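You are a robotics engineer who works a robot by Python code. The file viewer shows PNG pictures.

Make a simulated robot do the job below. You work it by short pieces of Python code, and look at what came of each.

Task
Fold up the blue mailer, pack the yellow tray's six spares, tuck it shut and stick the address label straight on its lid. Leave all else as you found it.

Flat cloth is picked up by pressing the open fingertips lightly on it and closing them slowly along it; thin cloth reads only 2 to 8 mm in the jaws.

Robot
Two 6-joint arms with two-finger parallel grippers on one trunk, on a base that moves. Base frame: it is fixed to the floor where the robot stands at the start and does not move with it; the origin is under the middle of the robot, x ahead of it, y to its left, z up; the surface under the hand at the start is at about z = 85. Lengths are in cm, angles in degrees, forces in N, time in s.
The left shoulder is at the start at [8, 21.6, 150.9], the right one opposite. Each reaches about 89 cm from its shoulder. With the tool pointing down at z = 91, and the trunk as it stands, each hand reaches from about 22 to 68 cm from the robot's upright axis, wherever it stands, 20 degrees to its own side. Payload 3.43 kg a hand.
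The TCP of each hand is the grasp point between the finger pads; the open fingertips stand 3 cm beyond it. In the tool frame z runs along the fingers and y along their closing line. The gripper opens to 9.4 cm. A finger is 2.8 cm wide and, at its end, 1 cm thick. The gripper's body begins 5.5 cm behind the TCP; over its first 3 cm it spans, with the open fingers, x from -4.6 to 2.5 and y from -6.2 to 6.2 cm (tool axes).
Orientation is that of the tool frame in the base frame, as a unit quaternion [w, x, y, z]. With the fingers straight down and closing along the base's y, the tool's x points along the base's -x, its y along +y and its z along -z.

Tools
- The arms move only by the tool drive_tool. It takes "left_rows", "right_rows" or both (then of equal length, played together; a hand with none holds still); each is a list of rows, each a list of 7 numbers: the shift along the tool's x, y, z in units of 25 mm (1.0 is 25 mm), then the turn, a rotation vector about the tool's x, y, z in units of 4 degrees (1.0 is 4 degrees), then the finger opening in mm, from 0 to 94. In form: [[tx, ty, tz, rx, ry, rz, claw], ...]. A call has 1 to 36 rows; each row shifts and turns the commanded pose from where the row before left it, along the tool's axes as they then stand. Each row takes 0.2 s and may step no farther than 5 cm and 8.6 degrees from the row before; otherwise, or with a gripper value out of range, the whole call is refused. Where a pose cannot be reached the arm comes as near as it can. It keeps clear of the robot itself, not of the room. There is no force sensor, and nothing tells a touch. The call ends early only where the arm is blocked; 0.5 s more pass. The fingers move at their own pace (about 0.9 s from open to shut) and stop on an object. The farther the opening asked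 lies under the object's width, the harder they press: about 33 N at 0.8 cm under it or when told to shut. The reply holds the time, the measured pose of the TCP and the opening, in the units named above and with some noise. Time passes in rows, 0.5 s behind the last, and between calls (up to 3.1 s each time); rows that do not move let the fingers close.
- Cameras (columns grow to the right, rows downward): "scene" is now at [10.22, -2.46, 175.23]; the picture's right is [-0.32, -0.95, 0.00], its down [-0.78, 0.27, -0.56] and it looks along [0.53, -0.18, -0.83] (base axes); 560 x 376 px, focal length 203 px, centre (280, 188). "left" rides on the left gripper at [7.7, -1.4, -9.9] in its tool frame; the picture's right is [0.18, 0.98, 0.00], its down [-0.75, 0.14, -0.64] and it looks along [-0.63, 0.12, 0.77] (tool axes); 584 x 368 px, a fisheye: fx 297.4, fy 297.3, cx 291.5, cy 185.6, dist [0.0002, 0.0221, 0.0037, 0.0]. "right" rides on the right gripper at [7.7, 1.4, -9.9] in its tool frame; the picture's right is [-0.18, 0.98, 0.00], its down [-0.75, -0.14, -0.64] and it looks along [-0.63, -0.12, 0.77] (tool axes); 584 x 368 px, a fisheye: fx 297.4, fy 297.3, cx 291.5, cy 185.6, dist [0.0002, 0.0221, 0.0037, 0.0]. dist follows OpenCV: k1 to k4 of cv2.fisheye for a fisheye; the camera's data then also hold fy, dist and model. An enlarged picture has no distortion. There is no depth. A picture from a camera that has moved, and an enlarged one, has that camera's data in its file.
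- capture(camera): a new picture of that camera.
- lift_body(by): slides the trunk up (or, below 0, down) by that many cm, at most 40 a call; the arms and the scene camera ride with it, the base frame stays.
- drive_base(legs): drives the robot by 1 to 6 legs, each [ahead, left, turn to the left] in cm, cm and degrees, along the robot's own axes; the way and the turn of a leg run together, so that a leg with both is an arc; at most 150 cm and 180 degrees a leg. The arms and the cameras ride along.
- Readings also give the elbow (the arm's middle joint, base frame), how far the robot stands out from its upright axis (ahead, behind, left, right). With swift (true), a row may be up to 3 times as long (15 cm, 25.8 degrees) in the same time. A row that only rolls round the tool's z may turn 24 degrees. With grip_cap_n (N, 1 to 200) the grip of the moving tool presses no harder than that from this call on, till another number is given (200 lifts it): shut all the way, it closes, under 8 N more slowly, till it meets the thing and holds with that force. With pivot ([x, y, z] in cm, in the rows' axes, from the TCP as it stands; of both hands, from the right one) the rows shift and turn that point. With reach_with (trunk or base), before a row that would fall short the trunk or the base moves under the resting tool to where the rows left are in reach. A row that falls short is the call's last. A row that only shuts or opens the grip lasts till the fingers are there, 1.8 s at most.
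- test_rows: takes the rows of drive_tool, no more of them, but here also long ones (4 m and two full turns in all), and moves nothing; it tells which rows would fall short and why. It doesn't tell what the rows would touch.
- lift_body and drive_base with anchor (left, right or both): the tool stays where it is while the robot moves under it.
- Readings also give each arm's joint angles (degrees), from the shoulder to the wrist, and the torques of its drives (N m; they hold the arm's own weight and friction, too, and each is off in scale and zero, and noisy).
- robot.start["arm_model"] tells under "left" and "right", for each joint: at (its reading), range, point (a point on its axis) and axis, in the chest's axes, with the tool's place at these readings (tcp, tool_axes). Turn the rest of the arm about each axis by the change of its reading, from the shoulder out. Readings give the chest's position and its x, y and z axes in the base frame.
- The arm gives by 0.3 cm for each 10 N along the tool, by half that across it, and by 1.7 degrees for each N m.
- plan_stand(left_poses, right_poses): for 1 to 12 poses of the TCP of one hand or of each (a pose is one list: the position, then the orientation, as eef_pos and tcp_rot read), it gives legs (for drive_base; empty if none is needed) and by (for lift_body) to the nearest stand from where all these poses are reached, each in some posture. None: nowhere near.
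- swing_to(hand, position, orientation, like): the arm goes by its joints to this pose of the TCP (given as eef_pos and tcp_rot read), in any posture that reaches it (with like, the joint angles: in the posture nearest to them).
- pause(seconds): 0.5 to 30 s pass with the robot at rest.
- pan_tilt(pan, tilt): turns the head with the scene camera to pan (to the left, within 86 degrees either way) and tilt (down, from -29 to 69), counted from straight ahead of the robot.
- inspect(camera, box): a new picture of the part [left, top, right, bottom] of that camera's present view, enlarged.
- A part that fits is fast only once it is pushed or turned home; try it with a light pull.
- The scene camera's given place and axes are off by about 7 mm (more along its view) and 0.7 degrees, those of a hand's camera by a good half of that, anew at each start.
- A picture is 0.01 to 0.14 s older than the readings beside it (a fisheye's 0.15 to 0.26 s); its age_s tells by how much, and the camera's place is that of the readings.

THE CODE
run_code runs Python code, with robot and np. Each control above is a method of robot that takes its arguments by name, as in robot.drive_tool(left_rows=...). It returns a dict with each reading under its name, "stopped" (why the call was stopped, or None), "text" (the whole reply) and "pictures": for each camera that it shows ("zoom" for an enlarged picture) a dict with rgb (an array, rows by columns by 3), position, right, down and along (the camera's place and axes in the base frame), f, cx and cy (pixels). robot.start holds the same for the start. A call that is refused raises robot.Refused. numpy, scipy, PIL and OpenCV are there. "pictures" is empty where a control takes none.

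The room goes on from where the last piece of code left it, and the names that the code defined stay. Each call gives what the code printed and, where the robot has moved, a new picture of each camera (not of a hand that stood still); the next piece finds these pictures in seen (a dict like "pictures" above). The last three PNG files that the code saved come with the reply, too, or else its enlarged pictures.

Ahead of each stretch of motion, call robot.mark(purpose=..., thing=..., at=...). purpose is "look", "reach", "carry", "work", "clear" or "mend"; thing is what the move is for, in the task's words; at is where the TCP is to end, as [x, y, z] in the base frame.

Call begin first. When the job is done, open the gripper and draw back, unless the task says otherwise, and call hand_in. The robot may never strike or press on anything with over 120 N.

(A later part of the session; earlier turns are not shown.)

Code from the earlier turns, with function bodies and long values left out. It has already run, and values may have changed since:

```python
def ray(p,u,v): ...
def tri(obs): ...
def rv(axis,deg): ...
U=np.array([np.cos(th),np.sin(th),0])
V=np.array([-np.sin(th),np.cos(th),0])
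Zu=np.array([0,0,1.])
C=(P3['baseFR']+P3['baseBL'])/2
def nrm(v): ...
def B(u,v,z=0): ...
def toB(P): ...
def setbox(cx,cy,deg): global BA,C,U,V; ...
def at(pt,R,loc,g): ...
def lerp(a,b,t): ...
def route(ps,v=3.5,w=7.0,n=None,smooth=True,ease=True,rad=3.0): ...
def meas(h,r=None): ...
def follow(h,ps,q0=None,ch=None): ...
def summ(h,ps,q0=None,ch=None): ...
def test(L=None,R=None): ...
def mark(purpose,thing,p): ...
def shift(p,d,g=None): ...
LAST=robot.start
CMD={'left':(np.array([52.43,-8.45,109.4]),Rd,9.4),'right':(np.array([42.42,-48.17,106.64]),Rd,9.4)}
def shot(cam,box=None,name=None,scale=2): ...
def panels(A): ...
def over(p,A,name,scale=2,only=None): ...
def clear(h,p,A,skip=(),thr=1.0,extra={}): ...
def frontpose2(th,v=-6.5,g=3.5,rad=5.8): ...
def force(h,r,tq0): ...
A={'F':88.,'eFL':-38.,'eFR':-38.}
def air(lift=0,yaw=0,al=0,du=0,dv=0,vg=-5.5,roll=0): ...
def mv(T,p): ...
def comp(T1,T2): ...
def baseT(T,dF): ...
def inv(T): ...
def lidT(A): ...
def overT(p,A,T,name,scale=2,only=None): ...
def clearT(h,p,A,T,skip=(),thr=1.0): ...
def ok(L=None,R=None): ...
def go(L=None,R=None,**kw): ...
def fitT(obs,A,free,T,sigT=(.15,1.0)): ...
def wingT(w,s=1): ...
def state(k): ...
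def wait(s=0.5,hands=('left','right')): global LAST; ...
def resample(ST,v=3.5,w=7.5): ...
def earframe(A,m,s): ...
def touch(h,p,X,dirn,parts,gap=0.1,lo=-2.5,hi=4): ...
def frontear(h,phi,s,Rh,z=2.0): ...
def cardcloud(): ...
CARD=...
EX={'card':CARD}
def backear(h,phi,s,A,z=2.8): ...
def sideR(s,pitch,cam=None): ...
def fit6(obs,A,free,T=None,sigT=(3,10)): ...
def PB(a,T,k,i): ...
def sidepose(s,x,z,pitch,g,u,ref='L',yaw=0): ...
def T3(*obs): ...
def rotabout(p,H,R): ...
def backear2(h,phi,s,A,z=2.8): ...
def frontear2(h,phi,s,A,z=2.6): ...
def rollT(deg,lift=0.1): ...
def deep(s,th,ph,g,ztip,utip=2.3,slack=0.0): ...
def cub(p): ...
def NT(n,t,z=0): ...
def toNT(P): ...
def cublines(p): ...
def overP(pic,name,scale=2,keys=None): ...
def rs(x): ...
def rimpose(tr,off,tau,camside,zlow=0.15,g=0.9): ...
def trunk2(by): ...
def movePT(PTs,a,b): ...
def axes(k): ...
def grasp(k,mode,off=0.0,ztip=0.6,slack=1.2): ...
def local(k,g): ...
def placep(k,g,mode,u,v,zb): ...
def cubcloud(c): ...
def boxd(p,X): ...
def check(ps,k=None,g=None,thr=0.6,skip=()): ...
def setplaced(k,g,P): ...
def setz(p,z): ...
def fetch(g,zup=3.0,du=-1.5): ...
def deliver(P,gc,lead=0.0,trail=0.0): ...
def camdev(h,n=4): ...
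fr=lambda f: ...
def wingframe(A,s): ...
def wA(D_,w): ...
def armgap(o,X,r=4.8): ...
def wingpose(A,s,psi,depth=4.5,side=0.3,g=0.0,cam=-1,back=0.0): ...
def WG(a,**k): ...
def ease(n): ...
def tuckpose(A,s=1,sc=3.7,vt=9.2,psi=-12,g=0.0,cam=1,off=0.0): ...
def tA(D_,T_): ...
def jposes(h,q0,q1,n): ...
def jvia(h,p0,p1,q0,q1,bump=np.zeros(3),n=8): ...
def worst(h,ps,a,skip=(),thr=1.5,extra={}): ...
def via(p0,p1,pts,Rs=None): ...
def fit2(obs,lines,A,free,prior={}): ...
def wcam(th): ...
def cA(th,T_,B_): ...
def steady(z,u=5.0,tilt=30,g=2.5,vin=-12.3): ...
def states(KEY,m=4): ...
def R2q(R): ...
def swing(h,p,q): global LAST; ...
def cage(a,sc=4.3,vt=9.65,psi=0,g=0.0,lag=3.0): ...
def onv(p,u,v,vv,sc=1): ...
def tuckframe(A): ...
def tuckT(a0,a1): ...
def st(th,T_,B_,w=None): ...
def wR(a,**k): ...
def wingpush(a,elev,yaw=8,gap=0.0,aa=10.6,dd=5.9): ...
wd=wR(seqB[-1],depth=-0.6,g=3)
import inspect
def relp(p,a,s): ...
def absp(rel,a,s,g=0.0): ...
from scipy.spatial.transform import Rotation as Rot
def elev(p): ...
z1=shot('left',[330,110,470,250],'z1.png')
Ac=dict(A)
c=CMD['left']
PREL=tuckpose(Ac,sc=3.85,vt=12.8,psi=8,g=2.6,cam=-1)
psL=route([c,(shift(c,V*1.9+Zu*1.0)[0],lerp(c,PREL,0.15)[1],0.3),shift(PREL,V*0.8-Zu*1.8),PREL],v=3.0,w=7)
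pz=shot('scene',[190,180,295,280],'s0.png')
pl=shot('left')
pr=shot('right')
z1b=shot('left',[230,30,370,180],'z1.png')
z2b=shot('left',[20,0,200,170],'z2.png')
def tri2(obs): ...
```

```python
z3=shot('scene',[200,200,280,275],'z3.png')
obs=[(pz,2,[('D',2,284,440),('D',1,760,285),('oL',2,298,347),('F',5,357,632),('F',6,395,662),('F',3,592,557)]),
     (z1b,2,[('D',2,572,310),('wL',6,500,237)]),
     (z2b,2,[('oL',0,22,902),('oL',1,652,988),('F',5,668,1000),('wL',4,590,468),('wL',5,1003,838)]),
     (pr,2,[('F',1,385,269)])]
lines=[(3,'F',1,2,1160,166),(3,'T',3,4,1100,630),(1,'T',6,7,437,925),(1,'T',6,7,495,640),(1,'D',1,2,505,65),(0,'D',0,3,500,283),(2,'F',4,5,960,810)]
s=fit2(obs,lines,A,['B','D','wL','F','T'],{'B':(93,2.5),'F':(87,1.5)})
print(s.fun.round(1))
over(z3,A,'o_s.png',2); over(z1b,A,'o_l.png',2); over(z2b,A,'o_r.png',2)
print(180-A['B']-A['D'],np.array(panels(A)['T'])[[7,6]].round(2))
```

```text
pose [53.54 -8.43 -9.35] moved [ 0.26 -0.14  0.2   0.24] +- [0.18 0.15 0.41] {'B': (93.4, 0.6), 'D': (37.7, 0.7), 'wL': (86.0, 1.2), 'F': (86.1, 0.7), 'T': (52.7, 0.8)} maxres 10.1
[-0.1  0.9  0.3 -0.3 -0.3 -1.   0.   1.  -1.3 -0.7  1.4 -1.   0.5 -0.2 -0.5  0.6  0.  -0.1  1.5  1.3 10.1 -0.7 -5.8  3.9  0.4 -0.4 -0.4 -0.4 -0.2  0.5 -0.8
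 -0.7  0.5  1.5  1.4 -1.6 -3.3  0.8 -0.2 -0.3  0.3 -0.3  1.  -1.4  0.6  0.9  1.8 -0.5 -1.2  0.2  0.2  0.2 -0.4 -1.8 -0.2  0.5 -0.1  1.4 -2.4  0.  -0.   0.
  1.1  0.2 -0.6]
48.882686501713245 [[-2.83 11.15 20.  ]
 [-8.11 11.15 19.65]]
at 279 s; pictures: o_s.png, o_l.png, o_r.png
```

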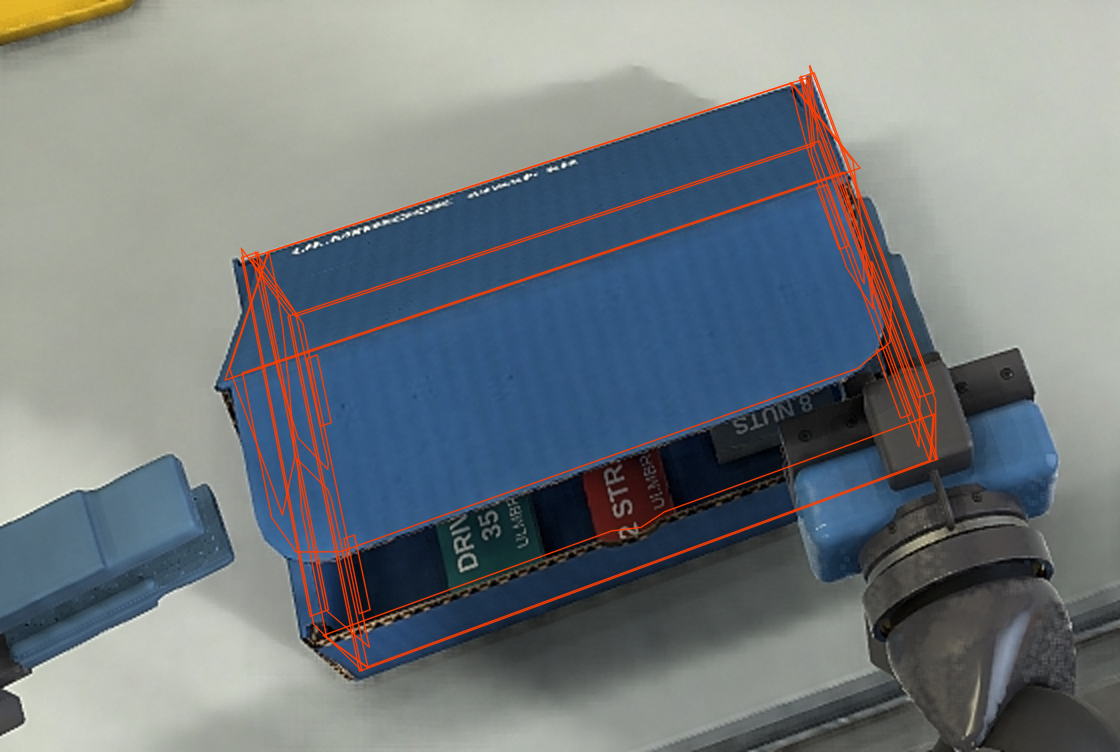

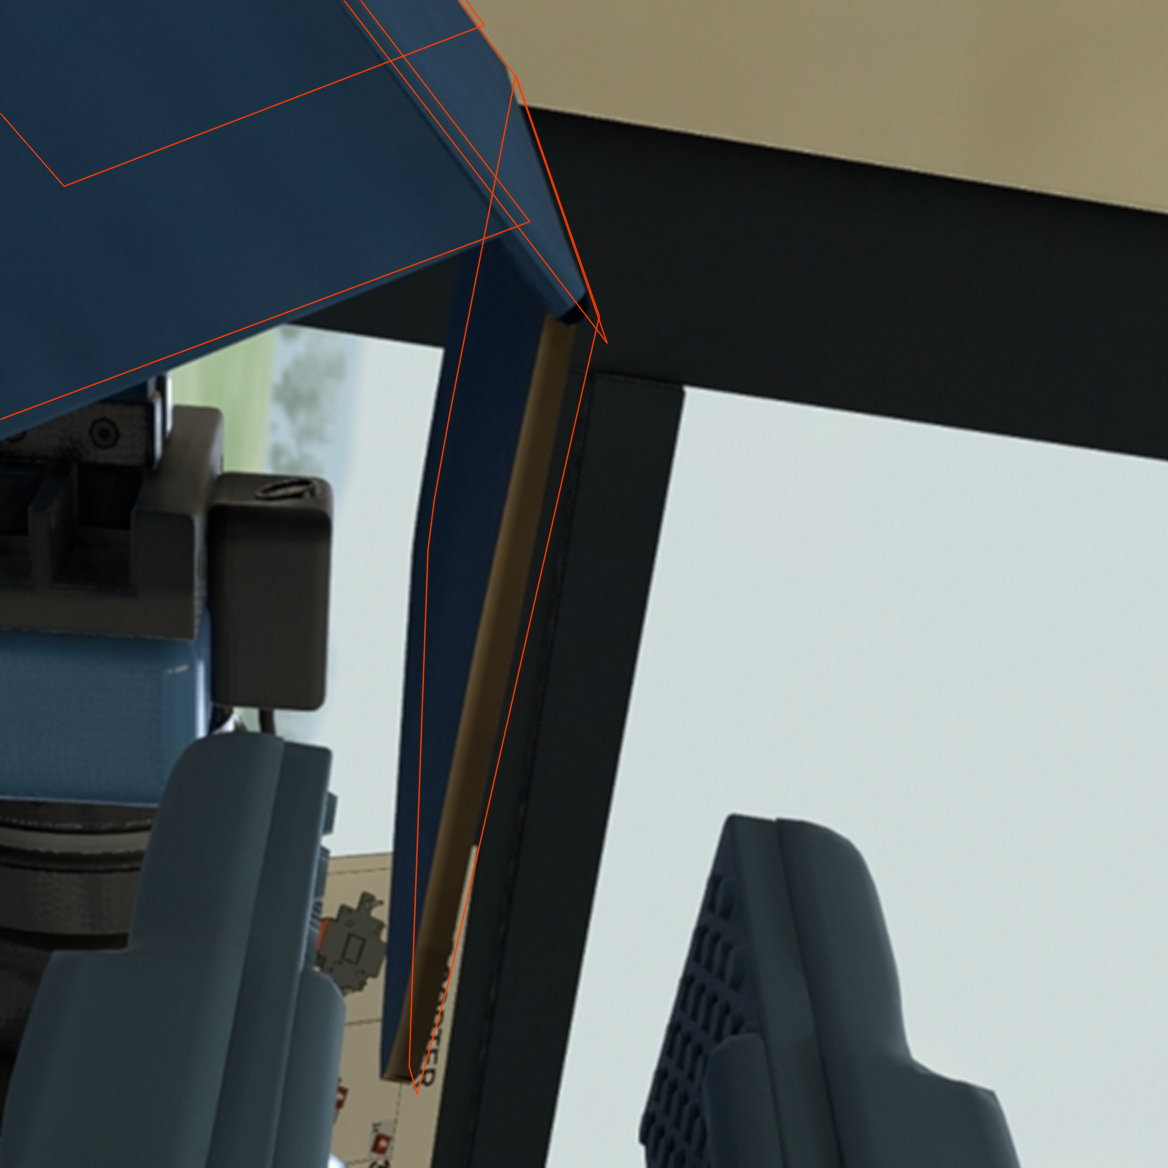

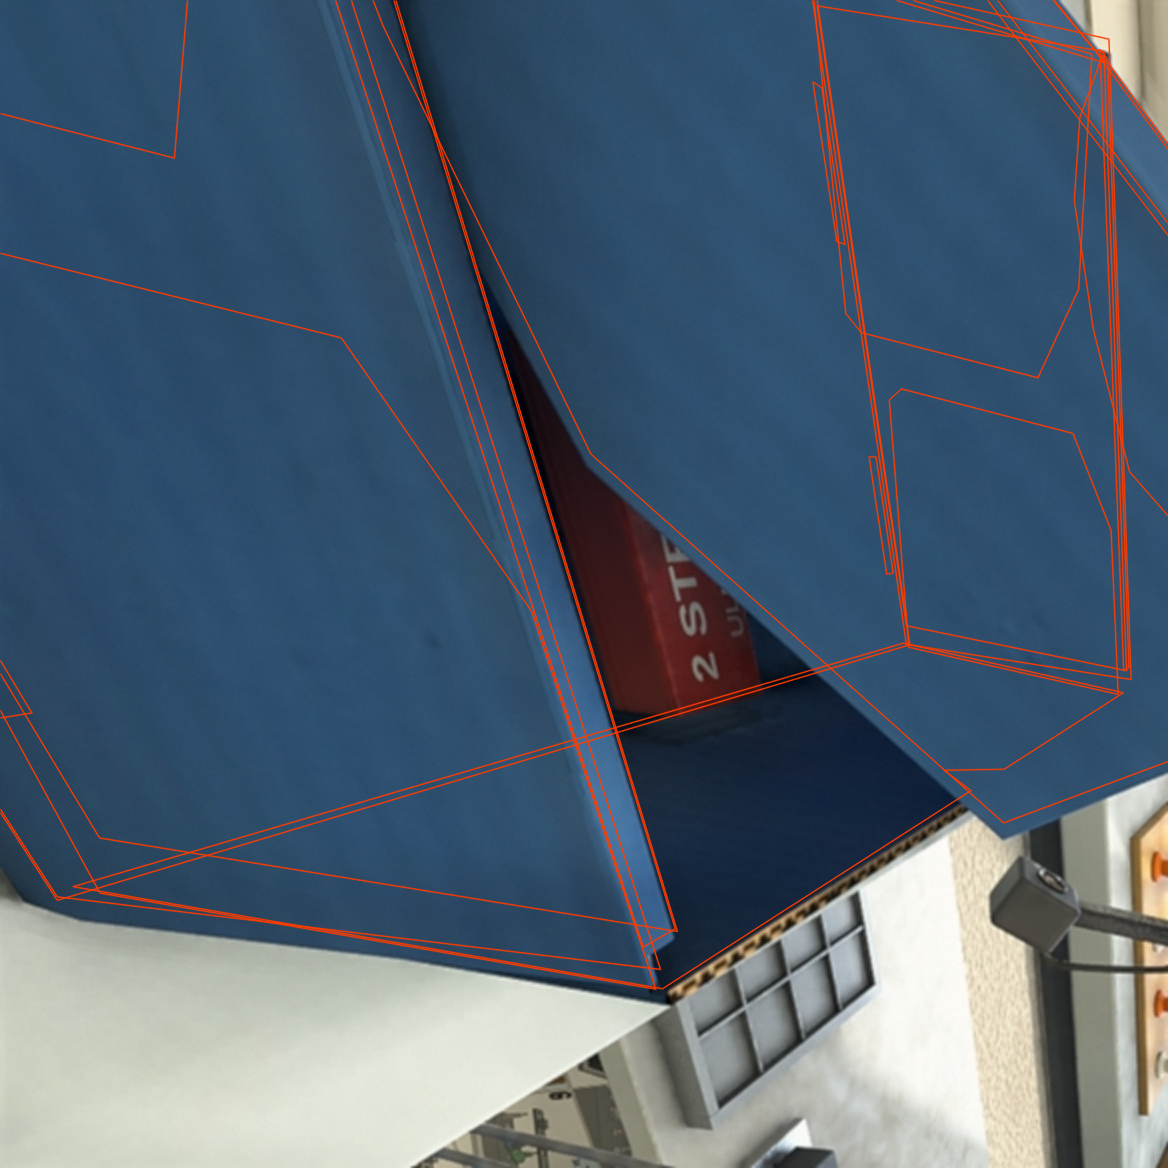

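```python
A['wL']=86; Ac=dict(A)
OFFL=0.3*U-0.12*V-0.12*Zu
G=shift(cage(Ac,sc=3.9,vt=9.65,lag=0),OFFL)
c=CMD['left']
psL=route([c,(G[0],G[1],2.2)],v=1.6,w=4)+[G]
for p in psL: print(toB(p[0]+p[1][:,2]*3).round(1),round(p[2],1),elev(p),clear('left',p,Ac,thr=1.2))
summ('left',psL)
mark('reach','tuck flap of the mailer',G[0])
r=go(L=psL)
pz=shot('scene',[190,180,295,280],'s0.png'); pl=shot('left')
z1c=shot('left',[230,30,370,180],'z1.png')
over(pz,Ac,'o_s.png',2); over(pl,Ac,'o_l.png',2)
```

```text
[-6.7 12.4 19.9] 2.5 (-1.9, 6.6, 0.2) []
[-6.5 11.2 19.8] 2.4 (-2.7, 3.9, 0.1) ['T/f- 1.17']
[-6.4 10.1 19.7] 2.3 (-3.4, 1.2, 0.1) ['T/f+ 1.02']
[-6.3  9.5 19.6] 2.2 (-3.8, -0.0, 0.0) ['T/f+ 0.95', 'wL/f-u 1.19']
[-6.3  9.5 19.6] 0.0 (-3.8, -0.0, 0.0) ['T/f+ -0.15']
left 5 rows err 0.01 margin 3@0 dq 3 elbowz 113 wristz 105 minJ6 112 q@ [ 30.  -6.  87. -93. 112. -12.] qend [ 24.  -3.  84. -94. 112. -14.]
left B [-6.64 12.6  19.49] dev [-0.3   0.07 -0.12] rot 0.6 open 0.21 tq [-3.32  6.58  6.72  1.08  0.12  0.15]
at 281 s; pictures: scene, left, z1.png, o_s.png, o_l.png
```

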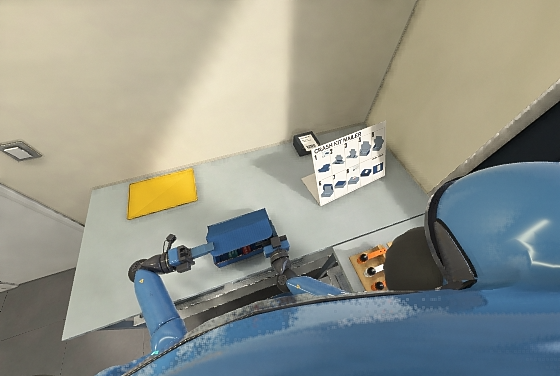

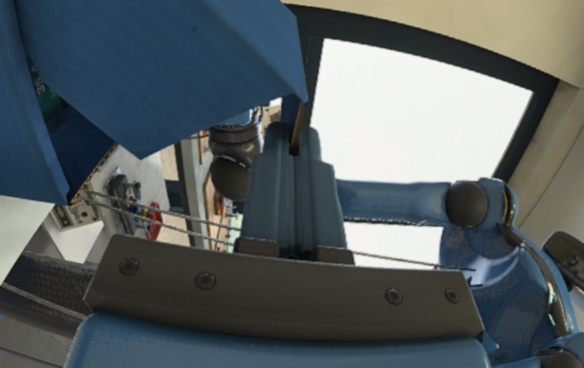

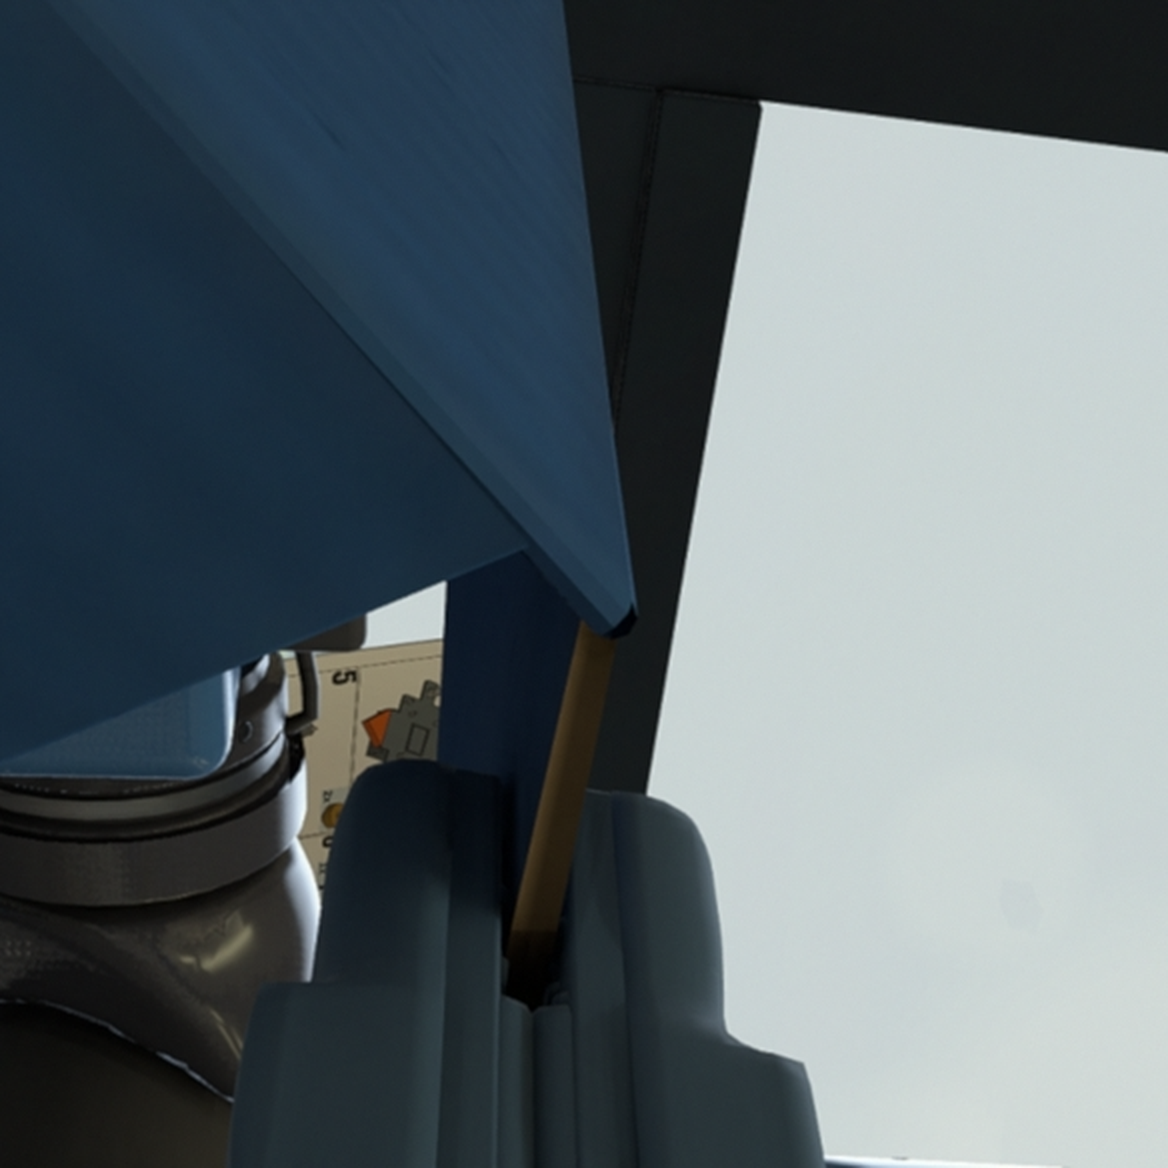

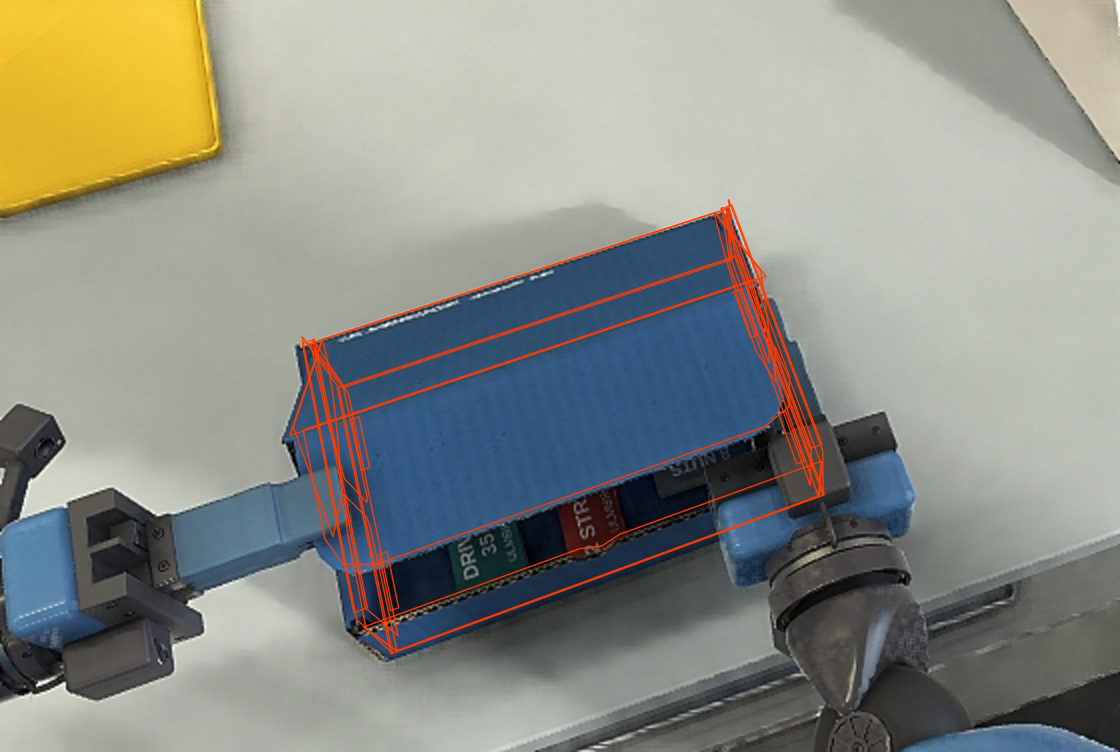

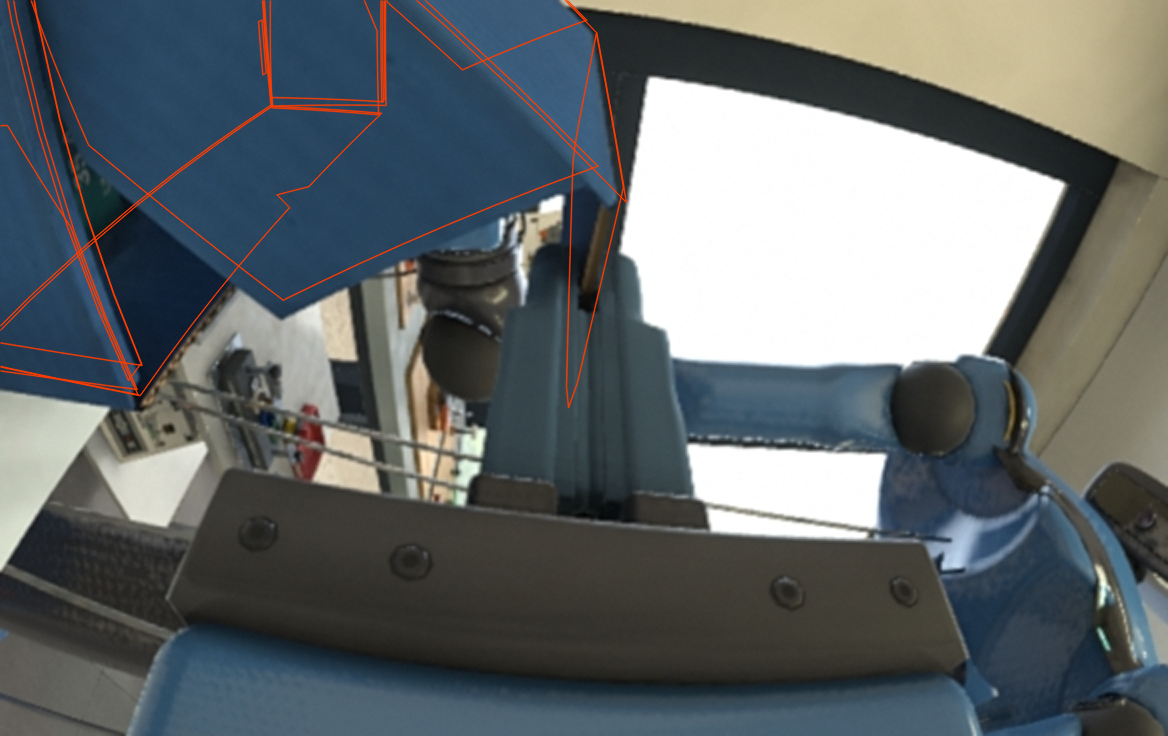

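```python
m=meas('left')
def inhand(X,m=m): return (m[1].T@(X-m[0])).round(2)
for a_,b_,c_ in [((786,420),(572,310),(622,625)),((738,373),(500,237),(527,548))]:
    X,e=tri2([(z1,*a_,2),(z1b,*b_,2),(z1c,*c_,2)]); print(toB(X).round(2),e,inhand(X))
for vv in (11.76,12.0,12.2):
    X=onv(z1c,622,625,vv,2); print(vv,toB(X).round(2),inhand(X))
# tuck's edge where it passes the finger's upper face (x=+1.4)
o=np.array(z1c['position'])
for uv in [(530,985),(535,940)]:
    d=ray(z1c,uv[0]/2,uv[1]/2); t=(1.4-(m[1].T@(o-m[0]))[0])/(m[1].T@d)[0]; print(uv,inhand(o+t*d))
for uv in [(470,772),(610,795)]:
    d=ray(z1c,uv[0]/2,uv[1]/2); t=(1.4-(m[1].T@(o-m[0]))[0])/(m[1].T@d)[0]; print('tip',uv,inhand(o+t*d))
print(np.array(wd) if 'wd' in globals() and not callable(wd) else 'wd fn' if 'wd' in globals() else None)
```

```text
[-2.79 12.23 19.7 ] [0.14, 0.14, 0.04] [ 3.86 -0.03  0.34]
[-2.42 12.3  19.17] [0.16, 0.14, 0.03] [ 4.19 -0.59  0.27]
11.76 [-3.01 11.76 19.79] [3.65 0.07 0.82]
12.0 [-2.9  12.   19.76] [3.76 0.03 0.58]
12.2 [-2.81 12.2  19.74] [3.84 0.01 0.38]
(530, 985) [ 1.4  -0.03  0.6 ]
(535, 940) [1.4  0.   1.11]
tip (470, 772) [ 1.4  -0.44  3.15]
tip (610, 795) [1.4  0.55 3.15]
Traceback (most recent call last):
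  File "code211", line 13, in <module>
    print(np.array(wd) if 'wd' in globals() and not callable(wd) else 'wd fn' if 'wd' in globals() else None)
          ~~~~~~~~^^^^
ValueError: setting an array element with a sequence. The requested array has an inhomogeneous shape after 1 dimensions. The detected shape was (3,) + inhomogeneous part.
at 281 s; pictures: none, as the robot has not moved
```

```python
c=CMD['left']; G=shift(c,0.7*V)
mark('mend','tuck flap of the mailer',G[0])
r=go(L=[(c[0],c[1],0.9),(G[0],G[1],0.9),G])
pz=shot('scene',[190,180,295,280],'s0.png'); pl=shot('left')
z1d=shot('left',[230,30,370,180],'z1.png')
```

```text
left B [-6.61 13.21 19.49] dev [-0.27 -0.02 -0.12] rot 0.4 open 0.18 tq [-1.9   7.94  7.08  1.22  0.22  0.08]
at 283 s; pictures: scene, left, s0.png, z1.png
```

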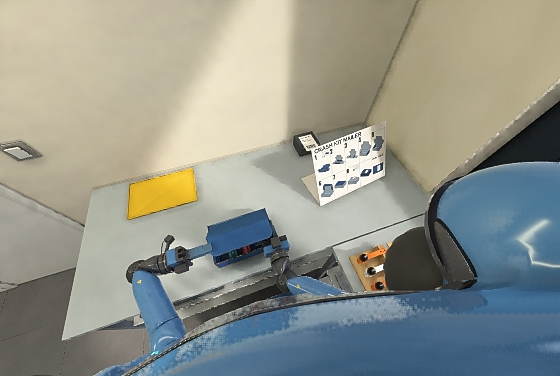

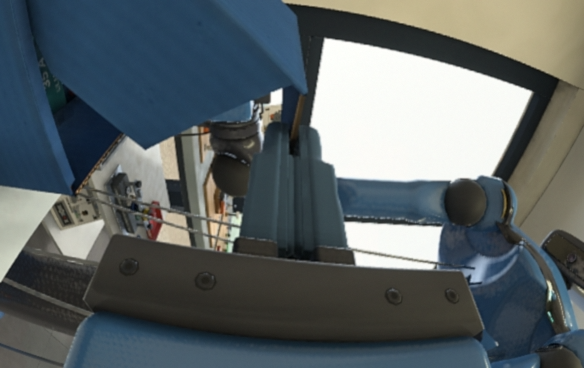

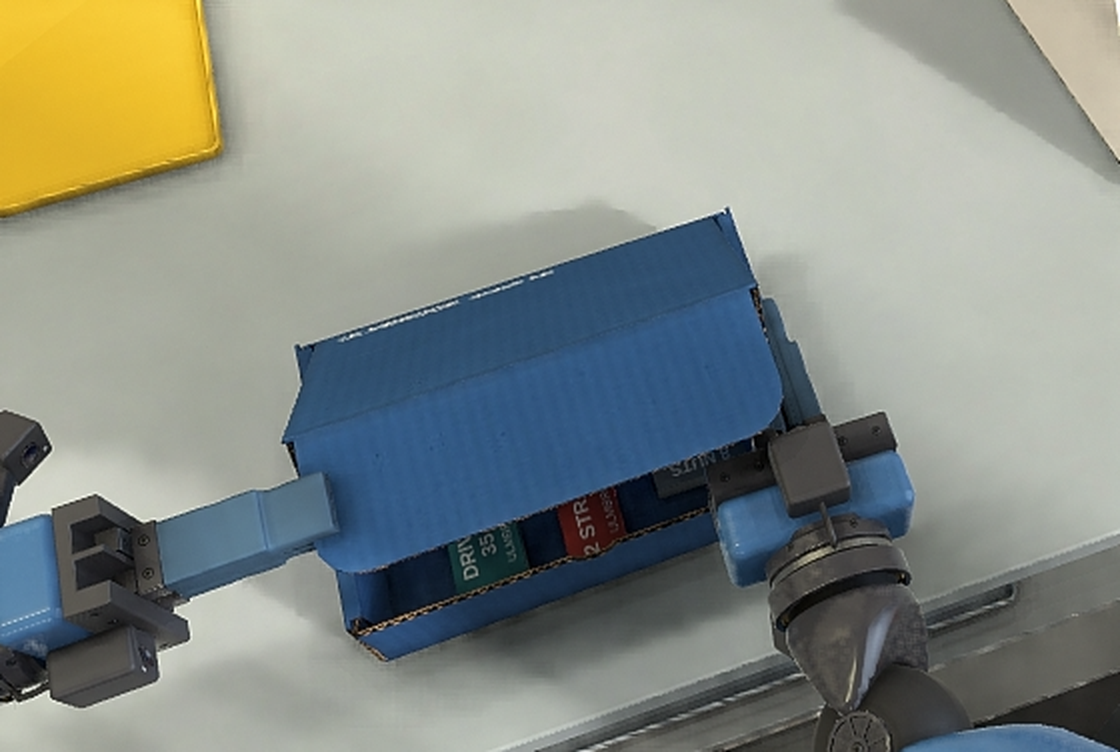

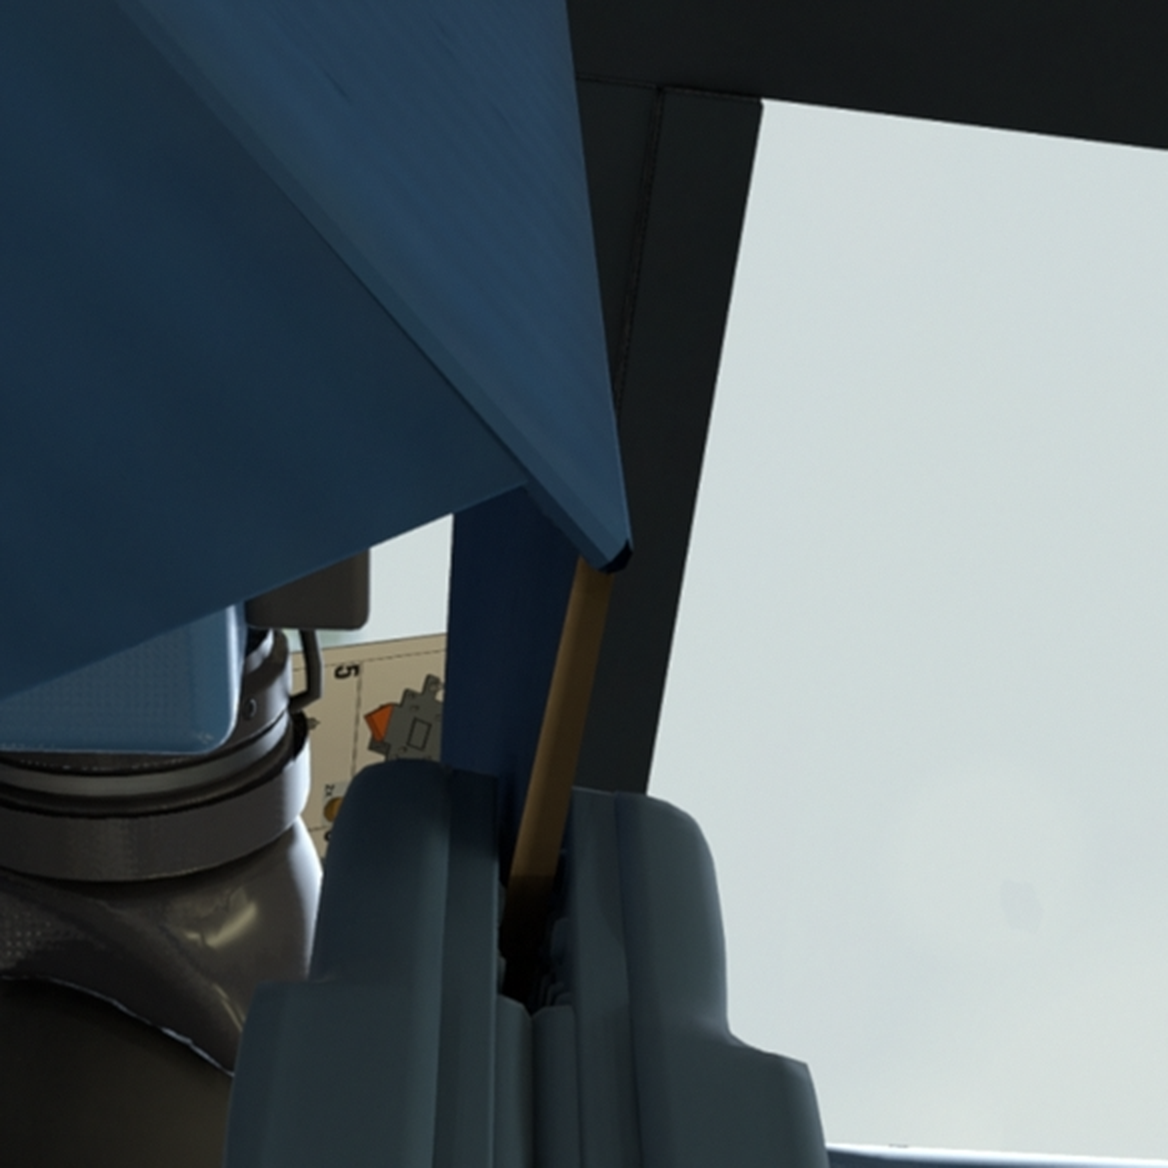

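```python
setbox(*(C[:2]+(0.3*V-0.15*U)[:2]),BA)
A['wR']=86; A['wL']=86
c=CMD['right']; print(toB(c[0]),c[1].round(2),LAST['right_joint angles'])
def tipB(p): return toB(p[0]+3*p[1][:,2]).round(1)
tip=c[0]+3*c[1][:,2]
p1=(c[0],c[1],3.6)
def tp(p,tipw,R,g): return at(tipw,R,(0,0,3),g)
p2=tp(c,tip-U*2.6-V*0.5,rv(Zu,7)@c[1],4.2)
p3=tp(c,tip-U*5.6-V*1.5+Zu*0.3,rv(Zu,20)@c[1],4.6)
ST=steady(8.3,u=3.2,tilt=30,g=7.0,vin=-12.5)
PS=shift(ST,-ST[1][:,2]*2.2)
for p in (p1,p2,p3,PS,ST): print(tipB(p),clear('right',p,A,thr=1.5))
summ('right',route([c,p1,p2,p3])); test(R=route([c,p1,p2,p3]))
q3=follow('right',route([c,p1,p2,p3]))[-1]['q']; print(q3)
ps=route([p3,PS]); summ('right',ps,q3)
print([np.round(x['q']).astype(int).tolist() for x in follow('right',ps,q3)])
```

```text
[ -4.18 -11.46  12.9 ] [[-0.06  0.19  0.98]
 [ 0.07  0.98 -0.19]
 [-1.    0.05 -0.07]] [-44.9, -22.4, 0.0, 89.7, -106.6, -47.8, 120.1]
[ -1.2 -11.5  12.7] ['T/dark 1.46', 'wR/f-u 1.03']
[ -3.8 -12.   12.7] []
[ -6.8 -13.   13. ] []
[  3.2 -14.8   9.5] []
[  3.2 -13.7   7.6] ['B/f- 0.35', 'D/f- 0.75', 'eFR/f+ 1.44', 'eBR/f- 0.70', 'wR/f+ 0.38', 'oR/f- 0.19', 'sR/f+ 0.22', 'iR/f- 0.47']
right 6 rows err 0.00 margin -24@5 dq 32 elbowz 115 wristz 99 minJ6 24 q@ [ -17.  -35.   96. -188.  -24.  190.] qend [ -17.  -35.   96. -188.  -24.  190.]
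right hand would fall short: row 6 (row 6: joint 4 at its end (1 is at the shoulder); short by 0.5 cm and 2.0 degrees; another posture of the arm reaches the last pose; with reach_with the robot looks for a place from which the rows are in reach)
[ -16.52  -34.74    0.     96.46 -187.93  -24.49  190.05]
right 15 rows err 0.01 margin -166@14 dq 32 elbowz 113 wristz 100 minJ6 24 q@ [   4.    8.   89. -330.  -99.  269.] qend [   4.    8.   89. -330.  -99.  269.]
[[-11, -35, 0, 97, -207, -24, 206], [-2, -34, 0, 99, -239, -27, 232], [5, -32, 0, 101, -262, -35, 249], [9, -30, 0, 103, -276, -42, 258], [12, -27, 0, 104, -286, -49, 264], [13, -24, 0, 104, -294, -56, 268], [13, -20, 0, 105, -300, -62, 271], [13, -17, 0, 104, -305, -68, 273], [12, -13, 0, 103, -310, -74, 274], [11, -9, 0, 102, -314, -79, 274], [9, -5, 0, 100, -318, -85, 274], [8, -1, 0, 97, -321, -90, 273], [6, 3, 0, 94, -325, -94, 271], [5, 6, 0, 91, -328, -98, 270], [4, 8, 0, 89, -330, -99, 269]]
at 283 s; pictures: scene
```

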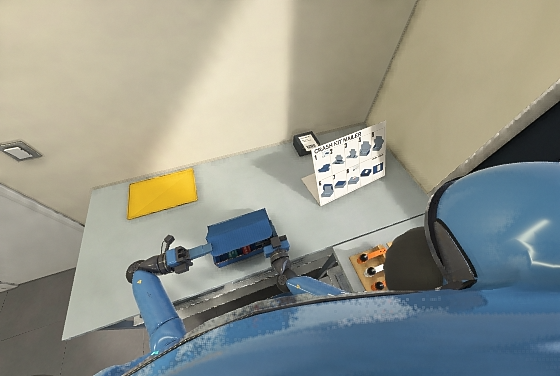

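```python
ST=steady(8.3,u=2.5,tilt=30,g=6.0,vin=-12.45)
PS=shift(ST,-ST[1][:,2]*2.0)
p1=(c[0],c[1],3.4)
p2=tp(c,tip-U*2.7-V*0.4+Zu*0.2,rv(V,5)@c[1],3.6)
p3=tp(c,tip-U*5.6-V*1.0+Zu*0.3,rv(V,24)@c[1],3.6)
for p in (p1,p2,p3): print(tipB(p),p[1][:,2].round(2),clear('right',p,A,thr=1.5))
ps1=route([c,p1,p2,p3]); summ('right',ps1); test(R=ps1)
q3=follow('right',ps1)[-1]['q']
qS=follow('right',[PS],np.array([4,8,0,89,30,-99,-91.]))[-1]['q']; print(q3.round(),qS.round())
J=jposes('right',q3,qS,10)
for p,R in J:
    pp=(p,R,4.0); print(tipB(pp),np.array([R[:,2]@U,R[:,2]@V,R[2,2]]).round(2),np.array([R[:,0]@U,R[:,0]@V,R[2,0]]).round(2),clear('right',pp,A,thr=1.5,extra=EX))
```

```text
[ -1.2 -11.5  12.7] [ 0.98 -0.19 -0.07] ['T/dark 1.46', 'wR/f-u 0.93']
[ -3.9 -11.9  12.9] [ 0.97 -0.19 -0.16] []
[ -6.8 -12.5  13. ] [ 0.87 -0.17 -0.47] []
right 6 rows err 0.00 margin 33@5 dq 13 elbowz 115 wristz 99 minJ6 47 q@ [-49. -32. 114. -60. -51.  79.] qend [-49. -32. 114. -60. -51.  79.]
every row is in reach
[-49. -32.   0. 114. -60. -51.  79.] [  4.   7.   0.  90.  30. -99. -91.]
[ -6.8 -12.5  13. ] [ 0.88 -0.03 -0.47] [-0.47  0.06 -0.88] []
[ -5.8 -14.3  10.2] [ 0.81 -0.14 -0.58] [-0.59 -0.07 -0.81] ['T/dark 0.87', 'eFR/f+ 1.33', 'wR/f+ 0.64', 'oR/f+ 1.00', 'sR/f+ 0.97', 'iR/f+ 0.91']
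[ -5.3 -15.6   7.7] [ 0.7  -0.2  -0.68] [-0.71 -0.18 -0.68] ['F/f+u 0.35', 'T/dark 1.17', 'eFR/f+ 0.04', 'oR/f+ -0.35', 'sR/f+ -0.40', 'iR/f+u 0.01']
[ -4.9 -16.3   5.5] [ 0.58 -0.23 -0.78] [-0.81 -0.28 -0.52] ['F/f+u -0.36', 'T/wrist 0.50', 'eFR/f+u -0.44', 'wR/dark 1.36', 'oR/f+u -0.73', 'sR/f+u -0.72', 'iR/f+u -0.34']
[ -4.6 -16.4   3.8] [ 0.45 -0.2  -0.87] [-0.85 -0.38 -0.35] ['F/f+u -0.26', 'T/wrist -0.99', 'eFR/f+u -0.60', 'wR/dark -0.48', 'oR/f+u -0.74', 'sR/f+u -0.70', 'iR/f+u -0.48']
[ -4.1 -16.1   2.8] [ 0.33 -0.14 -0.93] [-0.84 -0.5  -0.22] ['F/f+u 0.17', 'T/wrist -2.43', 'eFR/f+u -0.65', 'wR/dark -1.25', 'oR/f+u -0.71', 'sR/f+u -0.67', 'iR/f+u -0.51']
[ -3.4 -15.5   2.4] [ 0.22 -0.04 -0.97] [-0.76 -0.64 -0.14] ['F/f+u 1.16', 'D/wrist 0.68', 'T/wrist -2.02', 'eFR/f+u -0.56', 'wR/dark -1.24', 'oR/f+u -0.72', 'sR/f+u -0.74', 'iR/f+u -0.36']
[ -2.3 -14.9   2.9] [ 0.13  0.08 -0.99] [-0.63 -0.76 -0.14] ['D/wrist -0.12', 'T/wrist -0.95', 'eFR/f+u -0.40', 'wR/dark -1.05', 'oR/f+u -0.62', 'sR/f+u -0.64', 'iR/f+u -0.28']
[ -0.9 -14.4   4.3] [ 0.06  0.22 -0.97] [-0.45 -0.86 -0.22] ['D/dark 0.42', 'T/wrist 0.85', 'eFR/f+ -0.36', 'wR/dark -0.37', 'oR/f+ -0.49', 'sR/f+u -0.41', 'iR/f+ -0.28']
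[  0.7 -14.2   6.4] [ 0.02  0.36 -0.93] [-0.24 -0.9  -0.35] ['D/dark 1.09', 'eFR/f+ 0.25', 'eBR/f- 0.97', 'wR/f+ 0.61', 'oR/f+ -0.22', 'sR/f+ -0.21', 'iR/f+ 0.10']
[  2.5 -14.7   9.3] [-0.    0.5  -0.87] [ 0.   -0.87 -0.5 ] ['wR/f+ 1.43']
at 283 s; pictures: scene
```

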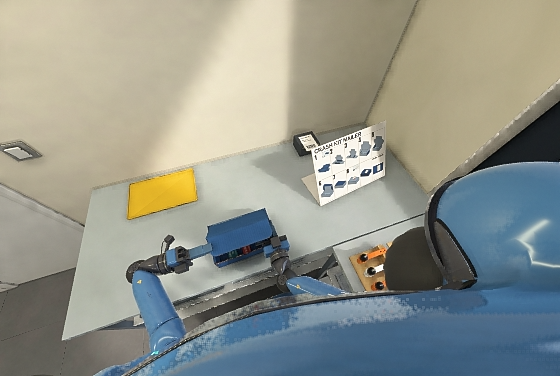

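```python
from scipy.spatial.transform import Slerp
def mixR(Ra,Rb,f): return Slerp([0,1],Rot.from_matrix([Ra,Rb]))(f).as_matrix()
def mk(mix,tips,fs,gs):
    J=jposes('right',q3,qS,20); o=[]
    for t_,f,g in zip(tips,fs,gs):
        R=mixR(mixR(p3[1],PS[1],f),J[int(round(f*20))][1],mix); o.append(tp(None,B(*t_),R,g))
    return o
for mix in (0.3,0.5,0.7):
    wp=mk(mix,[(-7.0,-15.8,12.8),(-4.6,-18.8,12.3),(-1.0,-19.2,11.8),(1.8,-17.0,10.8)],[0.15,0.4,0.65,0.9],[3.6,4,5,6])
    ps=[p1]+route([p1,p2,p3]+wp+[PS],v=3.2,w=7.5)
    print(mix,len(ps),worst('right',ps[3:],A,thr=2.0,extra=EX)); summ('right',ps); print(armgap(follow('right',ps),CARD))
```

```text
0.3 20 {'wR/f+': (1.08, 3), 'D/f-': (1.69, 16)}
right 20 rows err 0.01 margin 16@19 dq 32 elbowz 113 wristz 99 minJ6 35 q@ [  4.   7.  90.  30. -99. -91.] qend [  4.   7.  90.  30. -99. -91.]
12.544251539767735
0.5 20 {'wR/f+': (0.95, 3), 'D/f-': (1.69, 16)}
right 20 rows err 0.01 margin 16@18 dq 24 elbowz 113 wristz 99 minJ6 42 q@ [  4.   6.  93.  30. -99. -88.] qend [  4.   7.  90.  30. -99. -91.]
12.544254167715014
0.7 21 {'wR/f+': (0.73, 3), 'T/rail': (1.32, 5), 'D/f-': (1.69, 17)}
right 21 rows err 0.01 margin 15@18 dq 19 elbowz 113 wristz 99 minJ6 47 q@ [   4.    5.   96.   27. -100.  -82.] qend [  4.   7.  90.  30. -99. -91.]
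12.544258145523571
at 283 s; pictures: none, as the robot has not moved
```

```python
wp=mk(0.5,[(-7.2,-15.8,12.8),(-4.8,-18.8,12.3),(-1.0,-19.2,11.8),(1.8,-17.0,10.8)],[0.15,0.4,0.65,0.9],[3.6,4,5,6])
p3b=shift(p3,-0.4*U)
ps=[p1]+route([p1,p2,p3b]+wp+[PS],v=3.2,w=7.5)
print(len(ps),worst('right',ps[2:],A,thr=2.0,extra=EX))
mark('reach','right wall of the mailer, to steady it',PS[0])
r=go(R=ps)
pz=shot('scene',[190,180,295,280],'s0.png'); pl=shot('left'); pr=shot('right')
over(pz,A,'o_s.png',2); over(pr,A,'o_r.png',2); over(pl,A,'o_l.png',2)
```

```text
20 {'T/dark': (1.7, 0), 'wR/f-': (1.61, 0), 'wR/f+': (1.11, 4), 'D/f-': (1.69, 17)}
right B [  2.58 -16.19  11.65] dev [ 0.08 -0.03 -0.28] rot 0.3 open 6.0 tq [0.51 9.77 8.18 0.53 0.22 0.08]
at 287 s; pictures: scene, right, o_s.png, o_r.png, o_l.png
```

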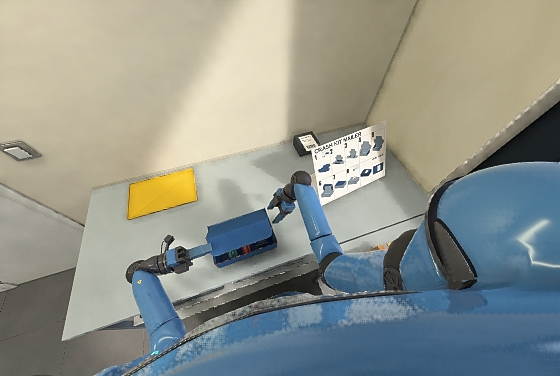

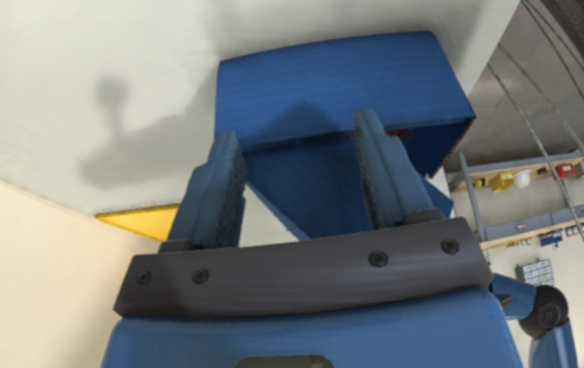

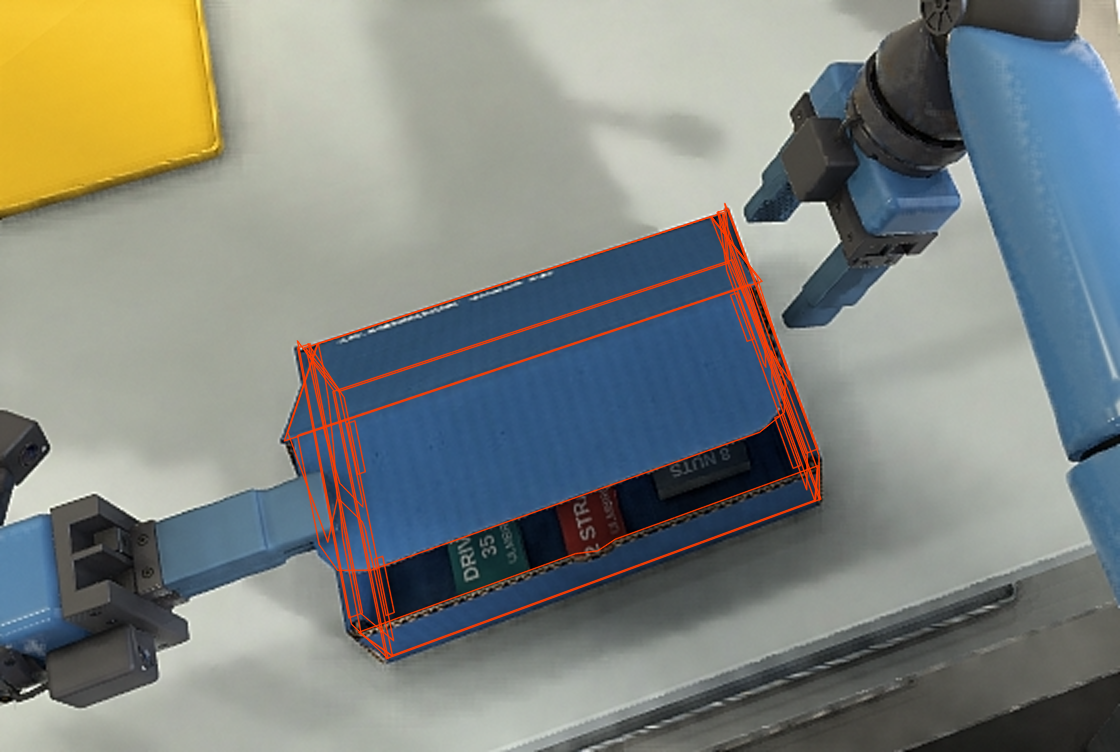

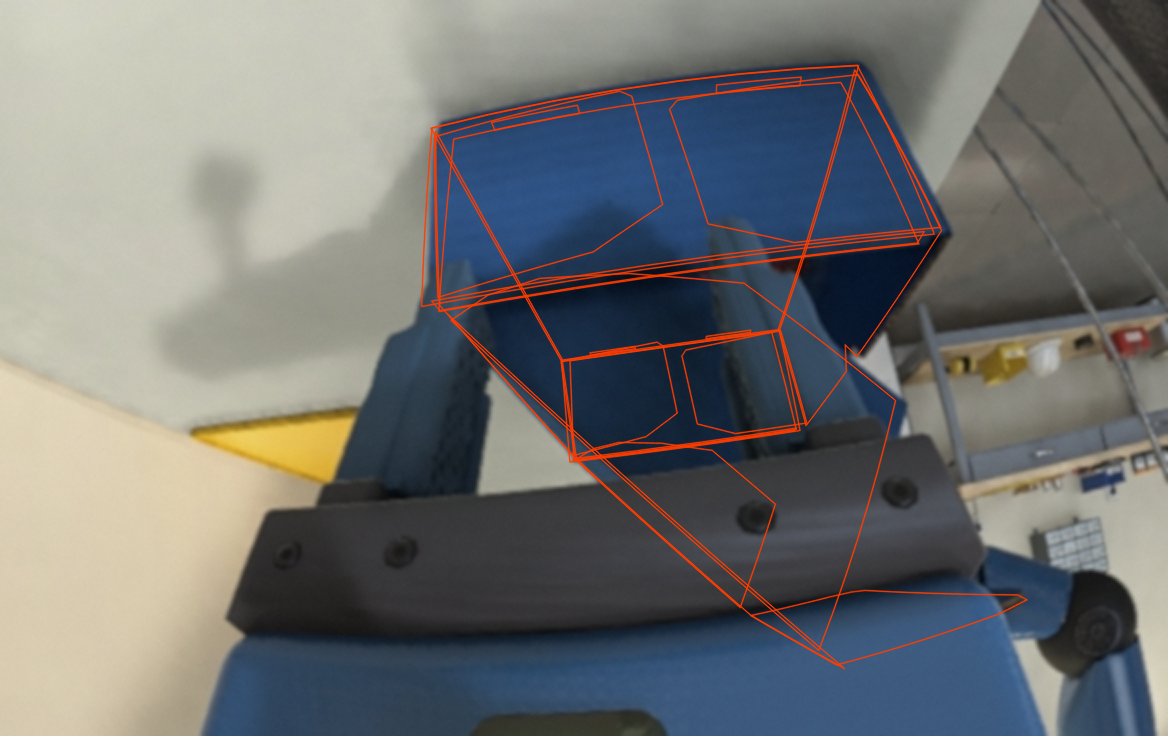

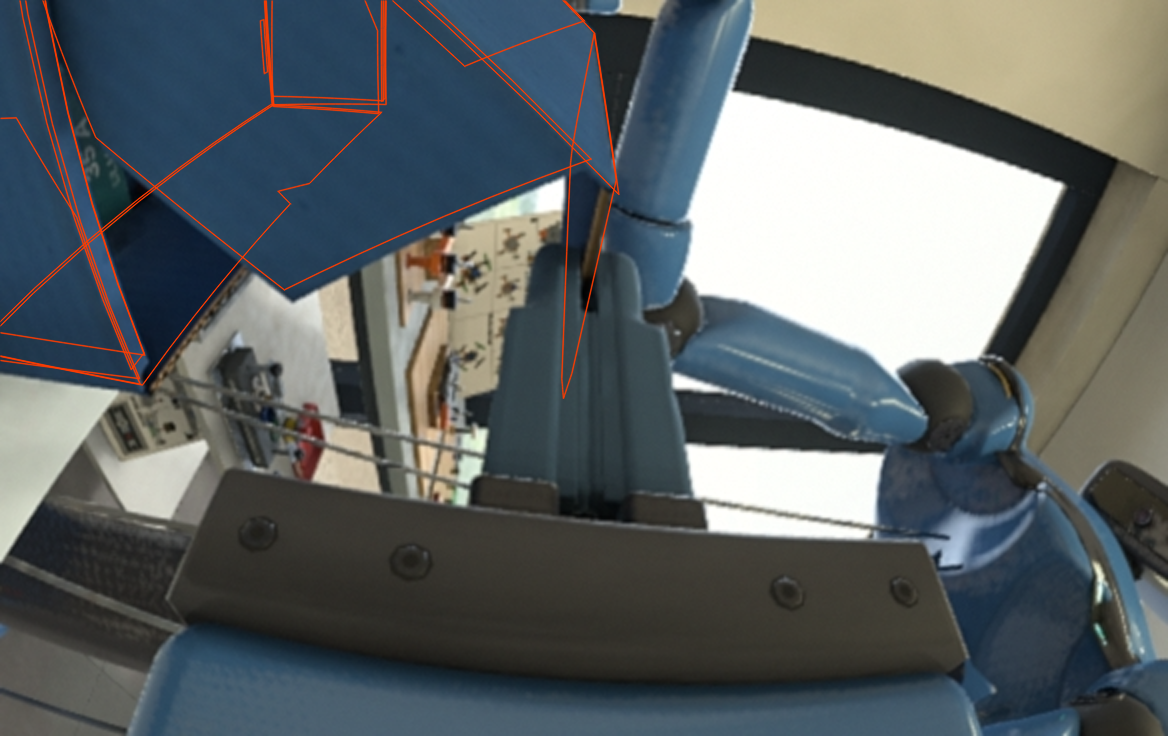

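```python
zr=shot('right',[200,15,490,200],'z1.png')
over(zr,A,'o_r.png',2,only=['oR','sR','wR','F'])
```

```text
at 287 s; pictures: z1.png, o_r.png
```

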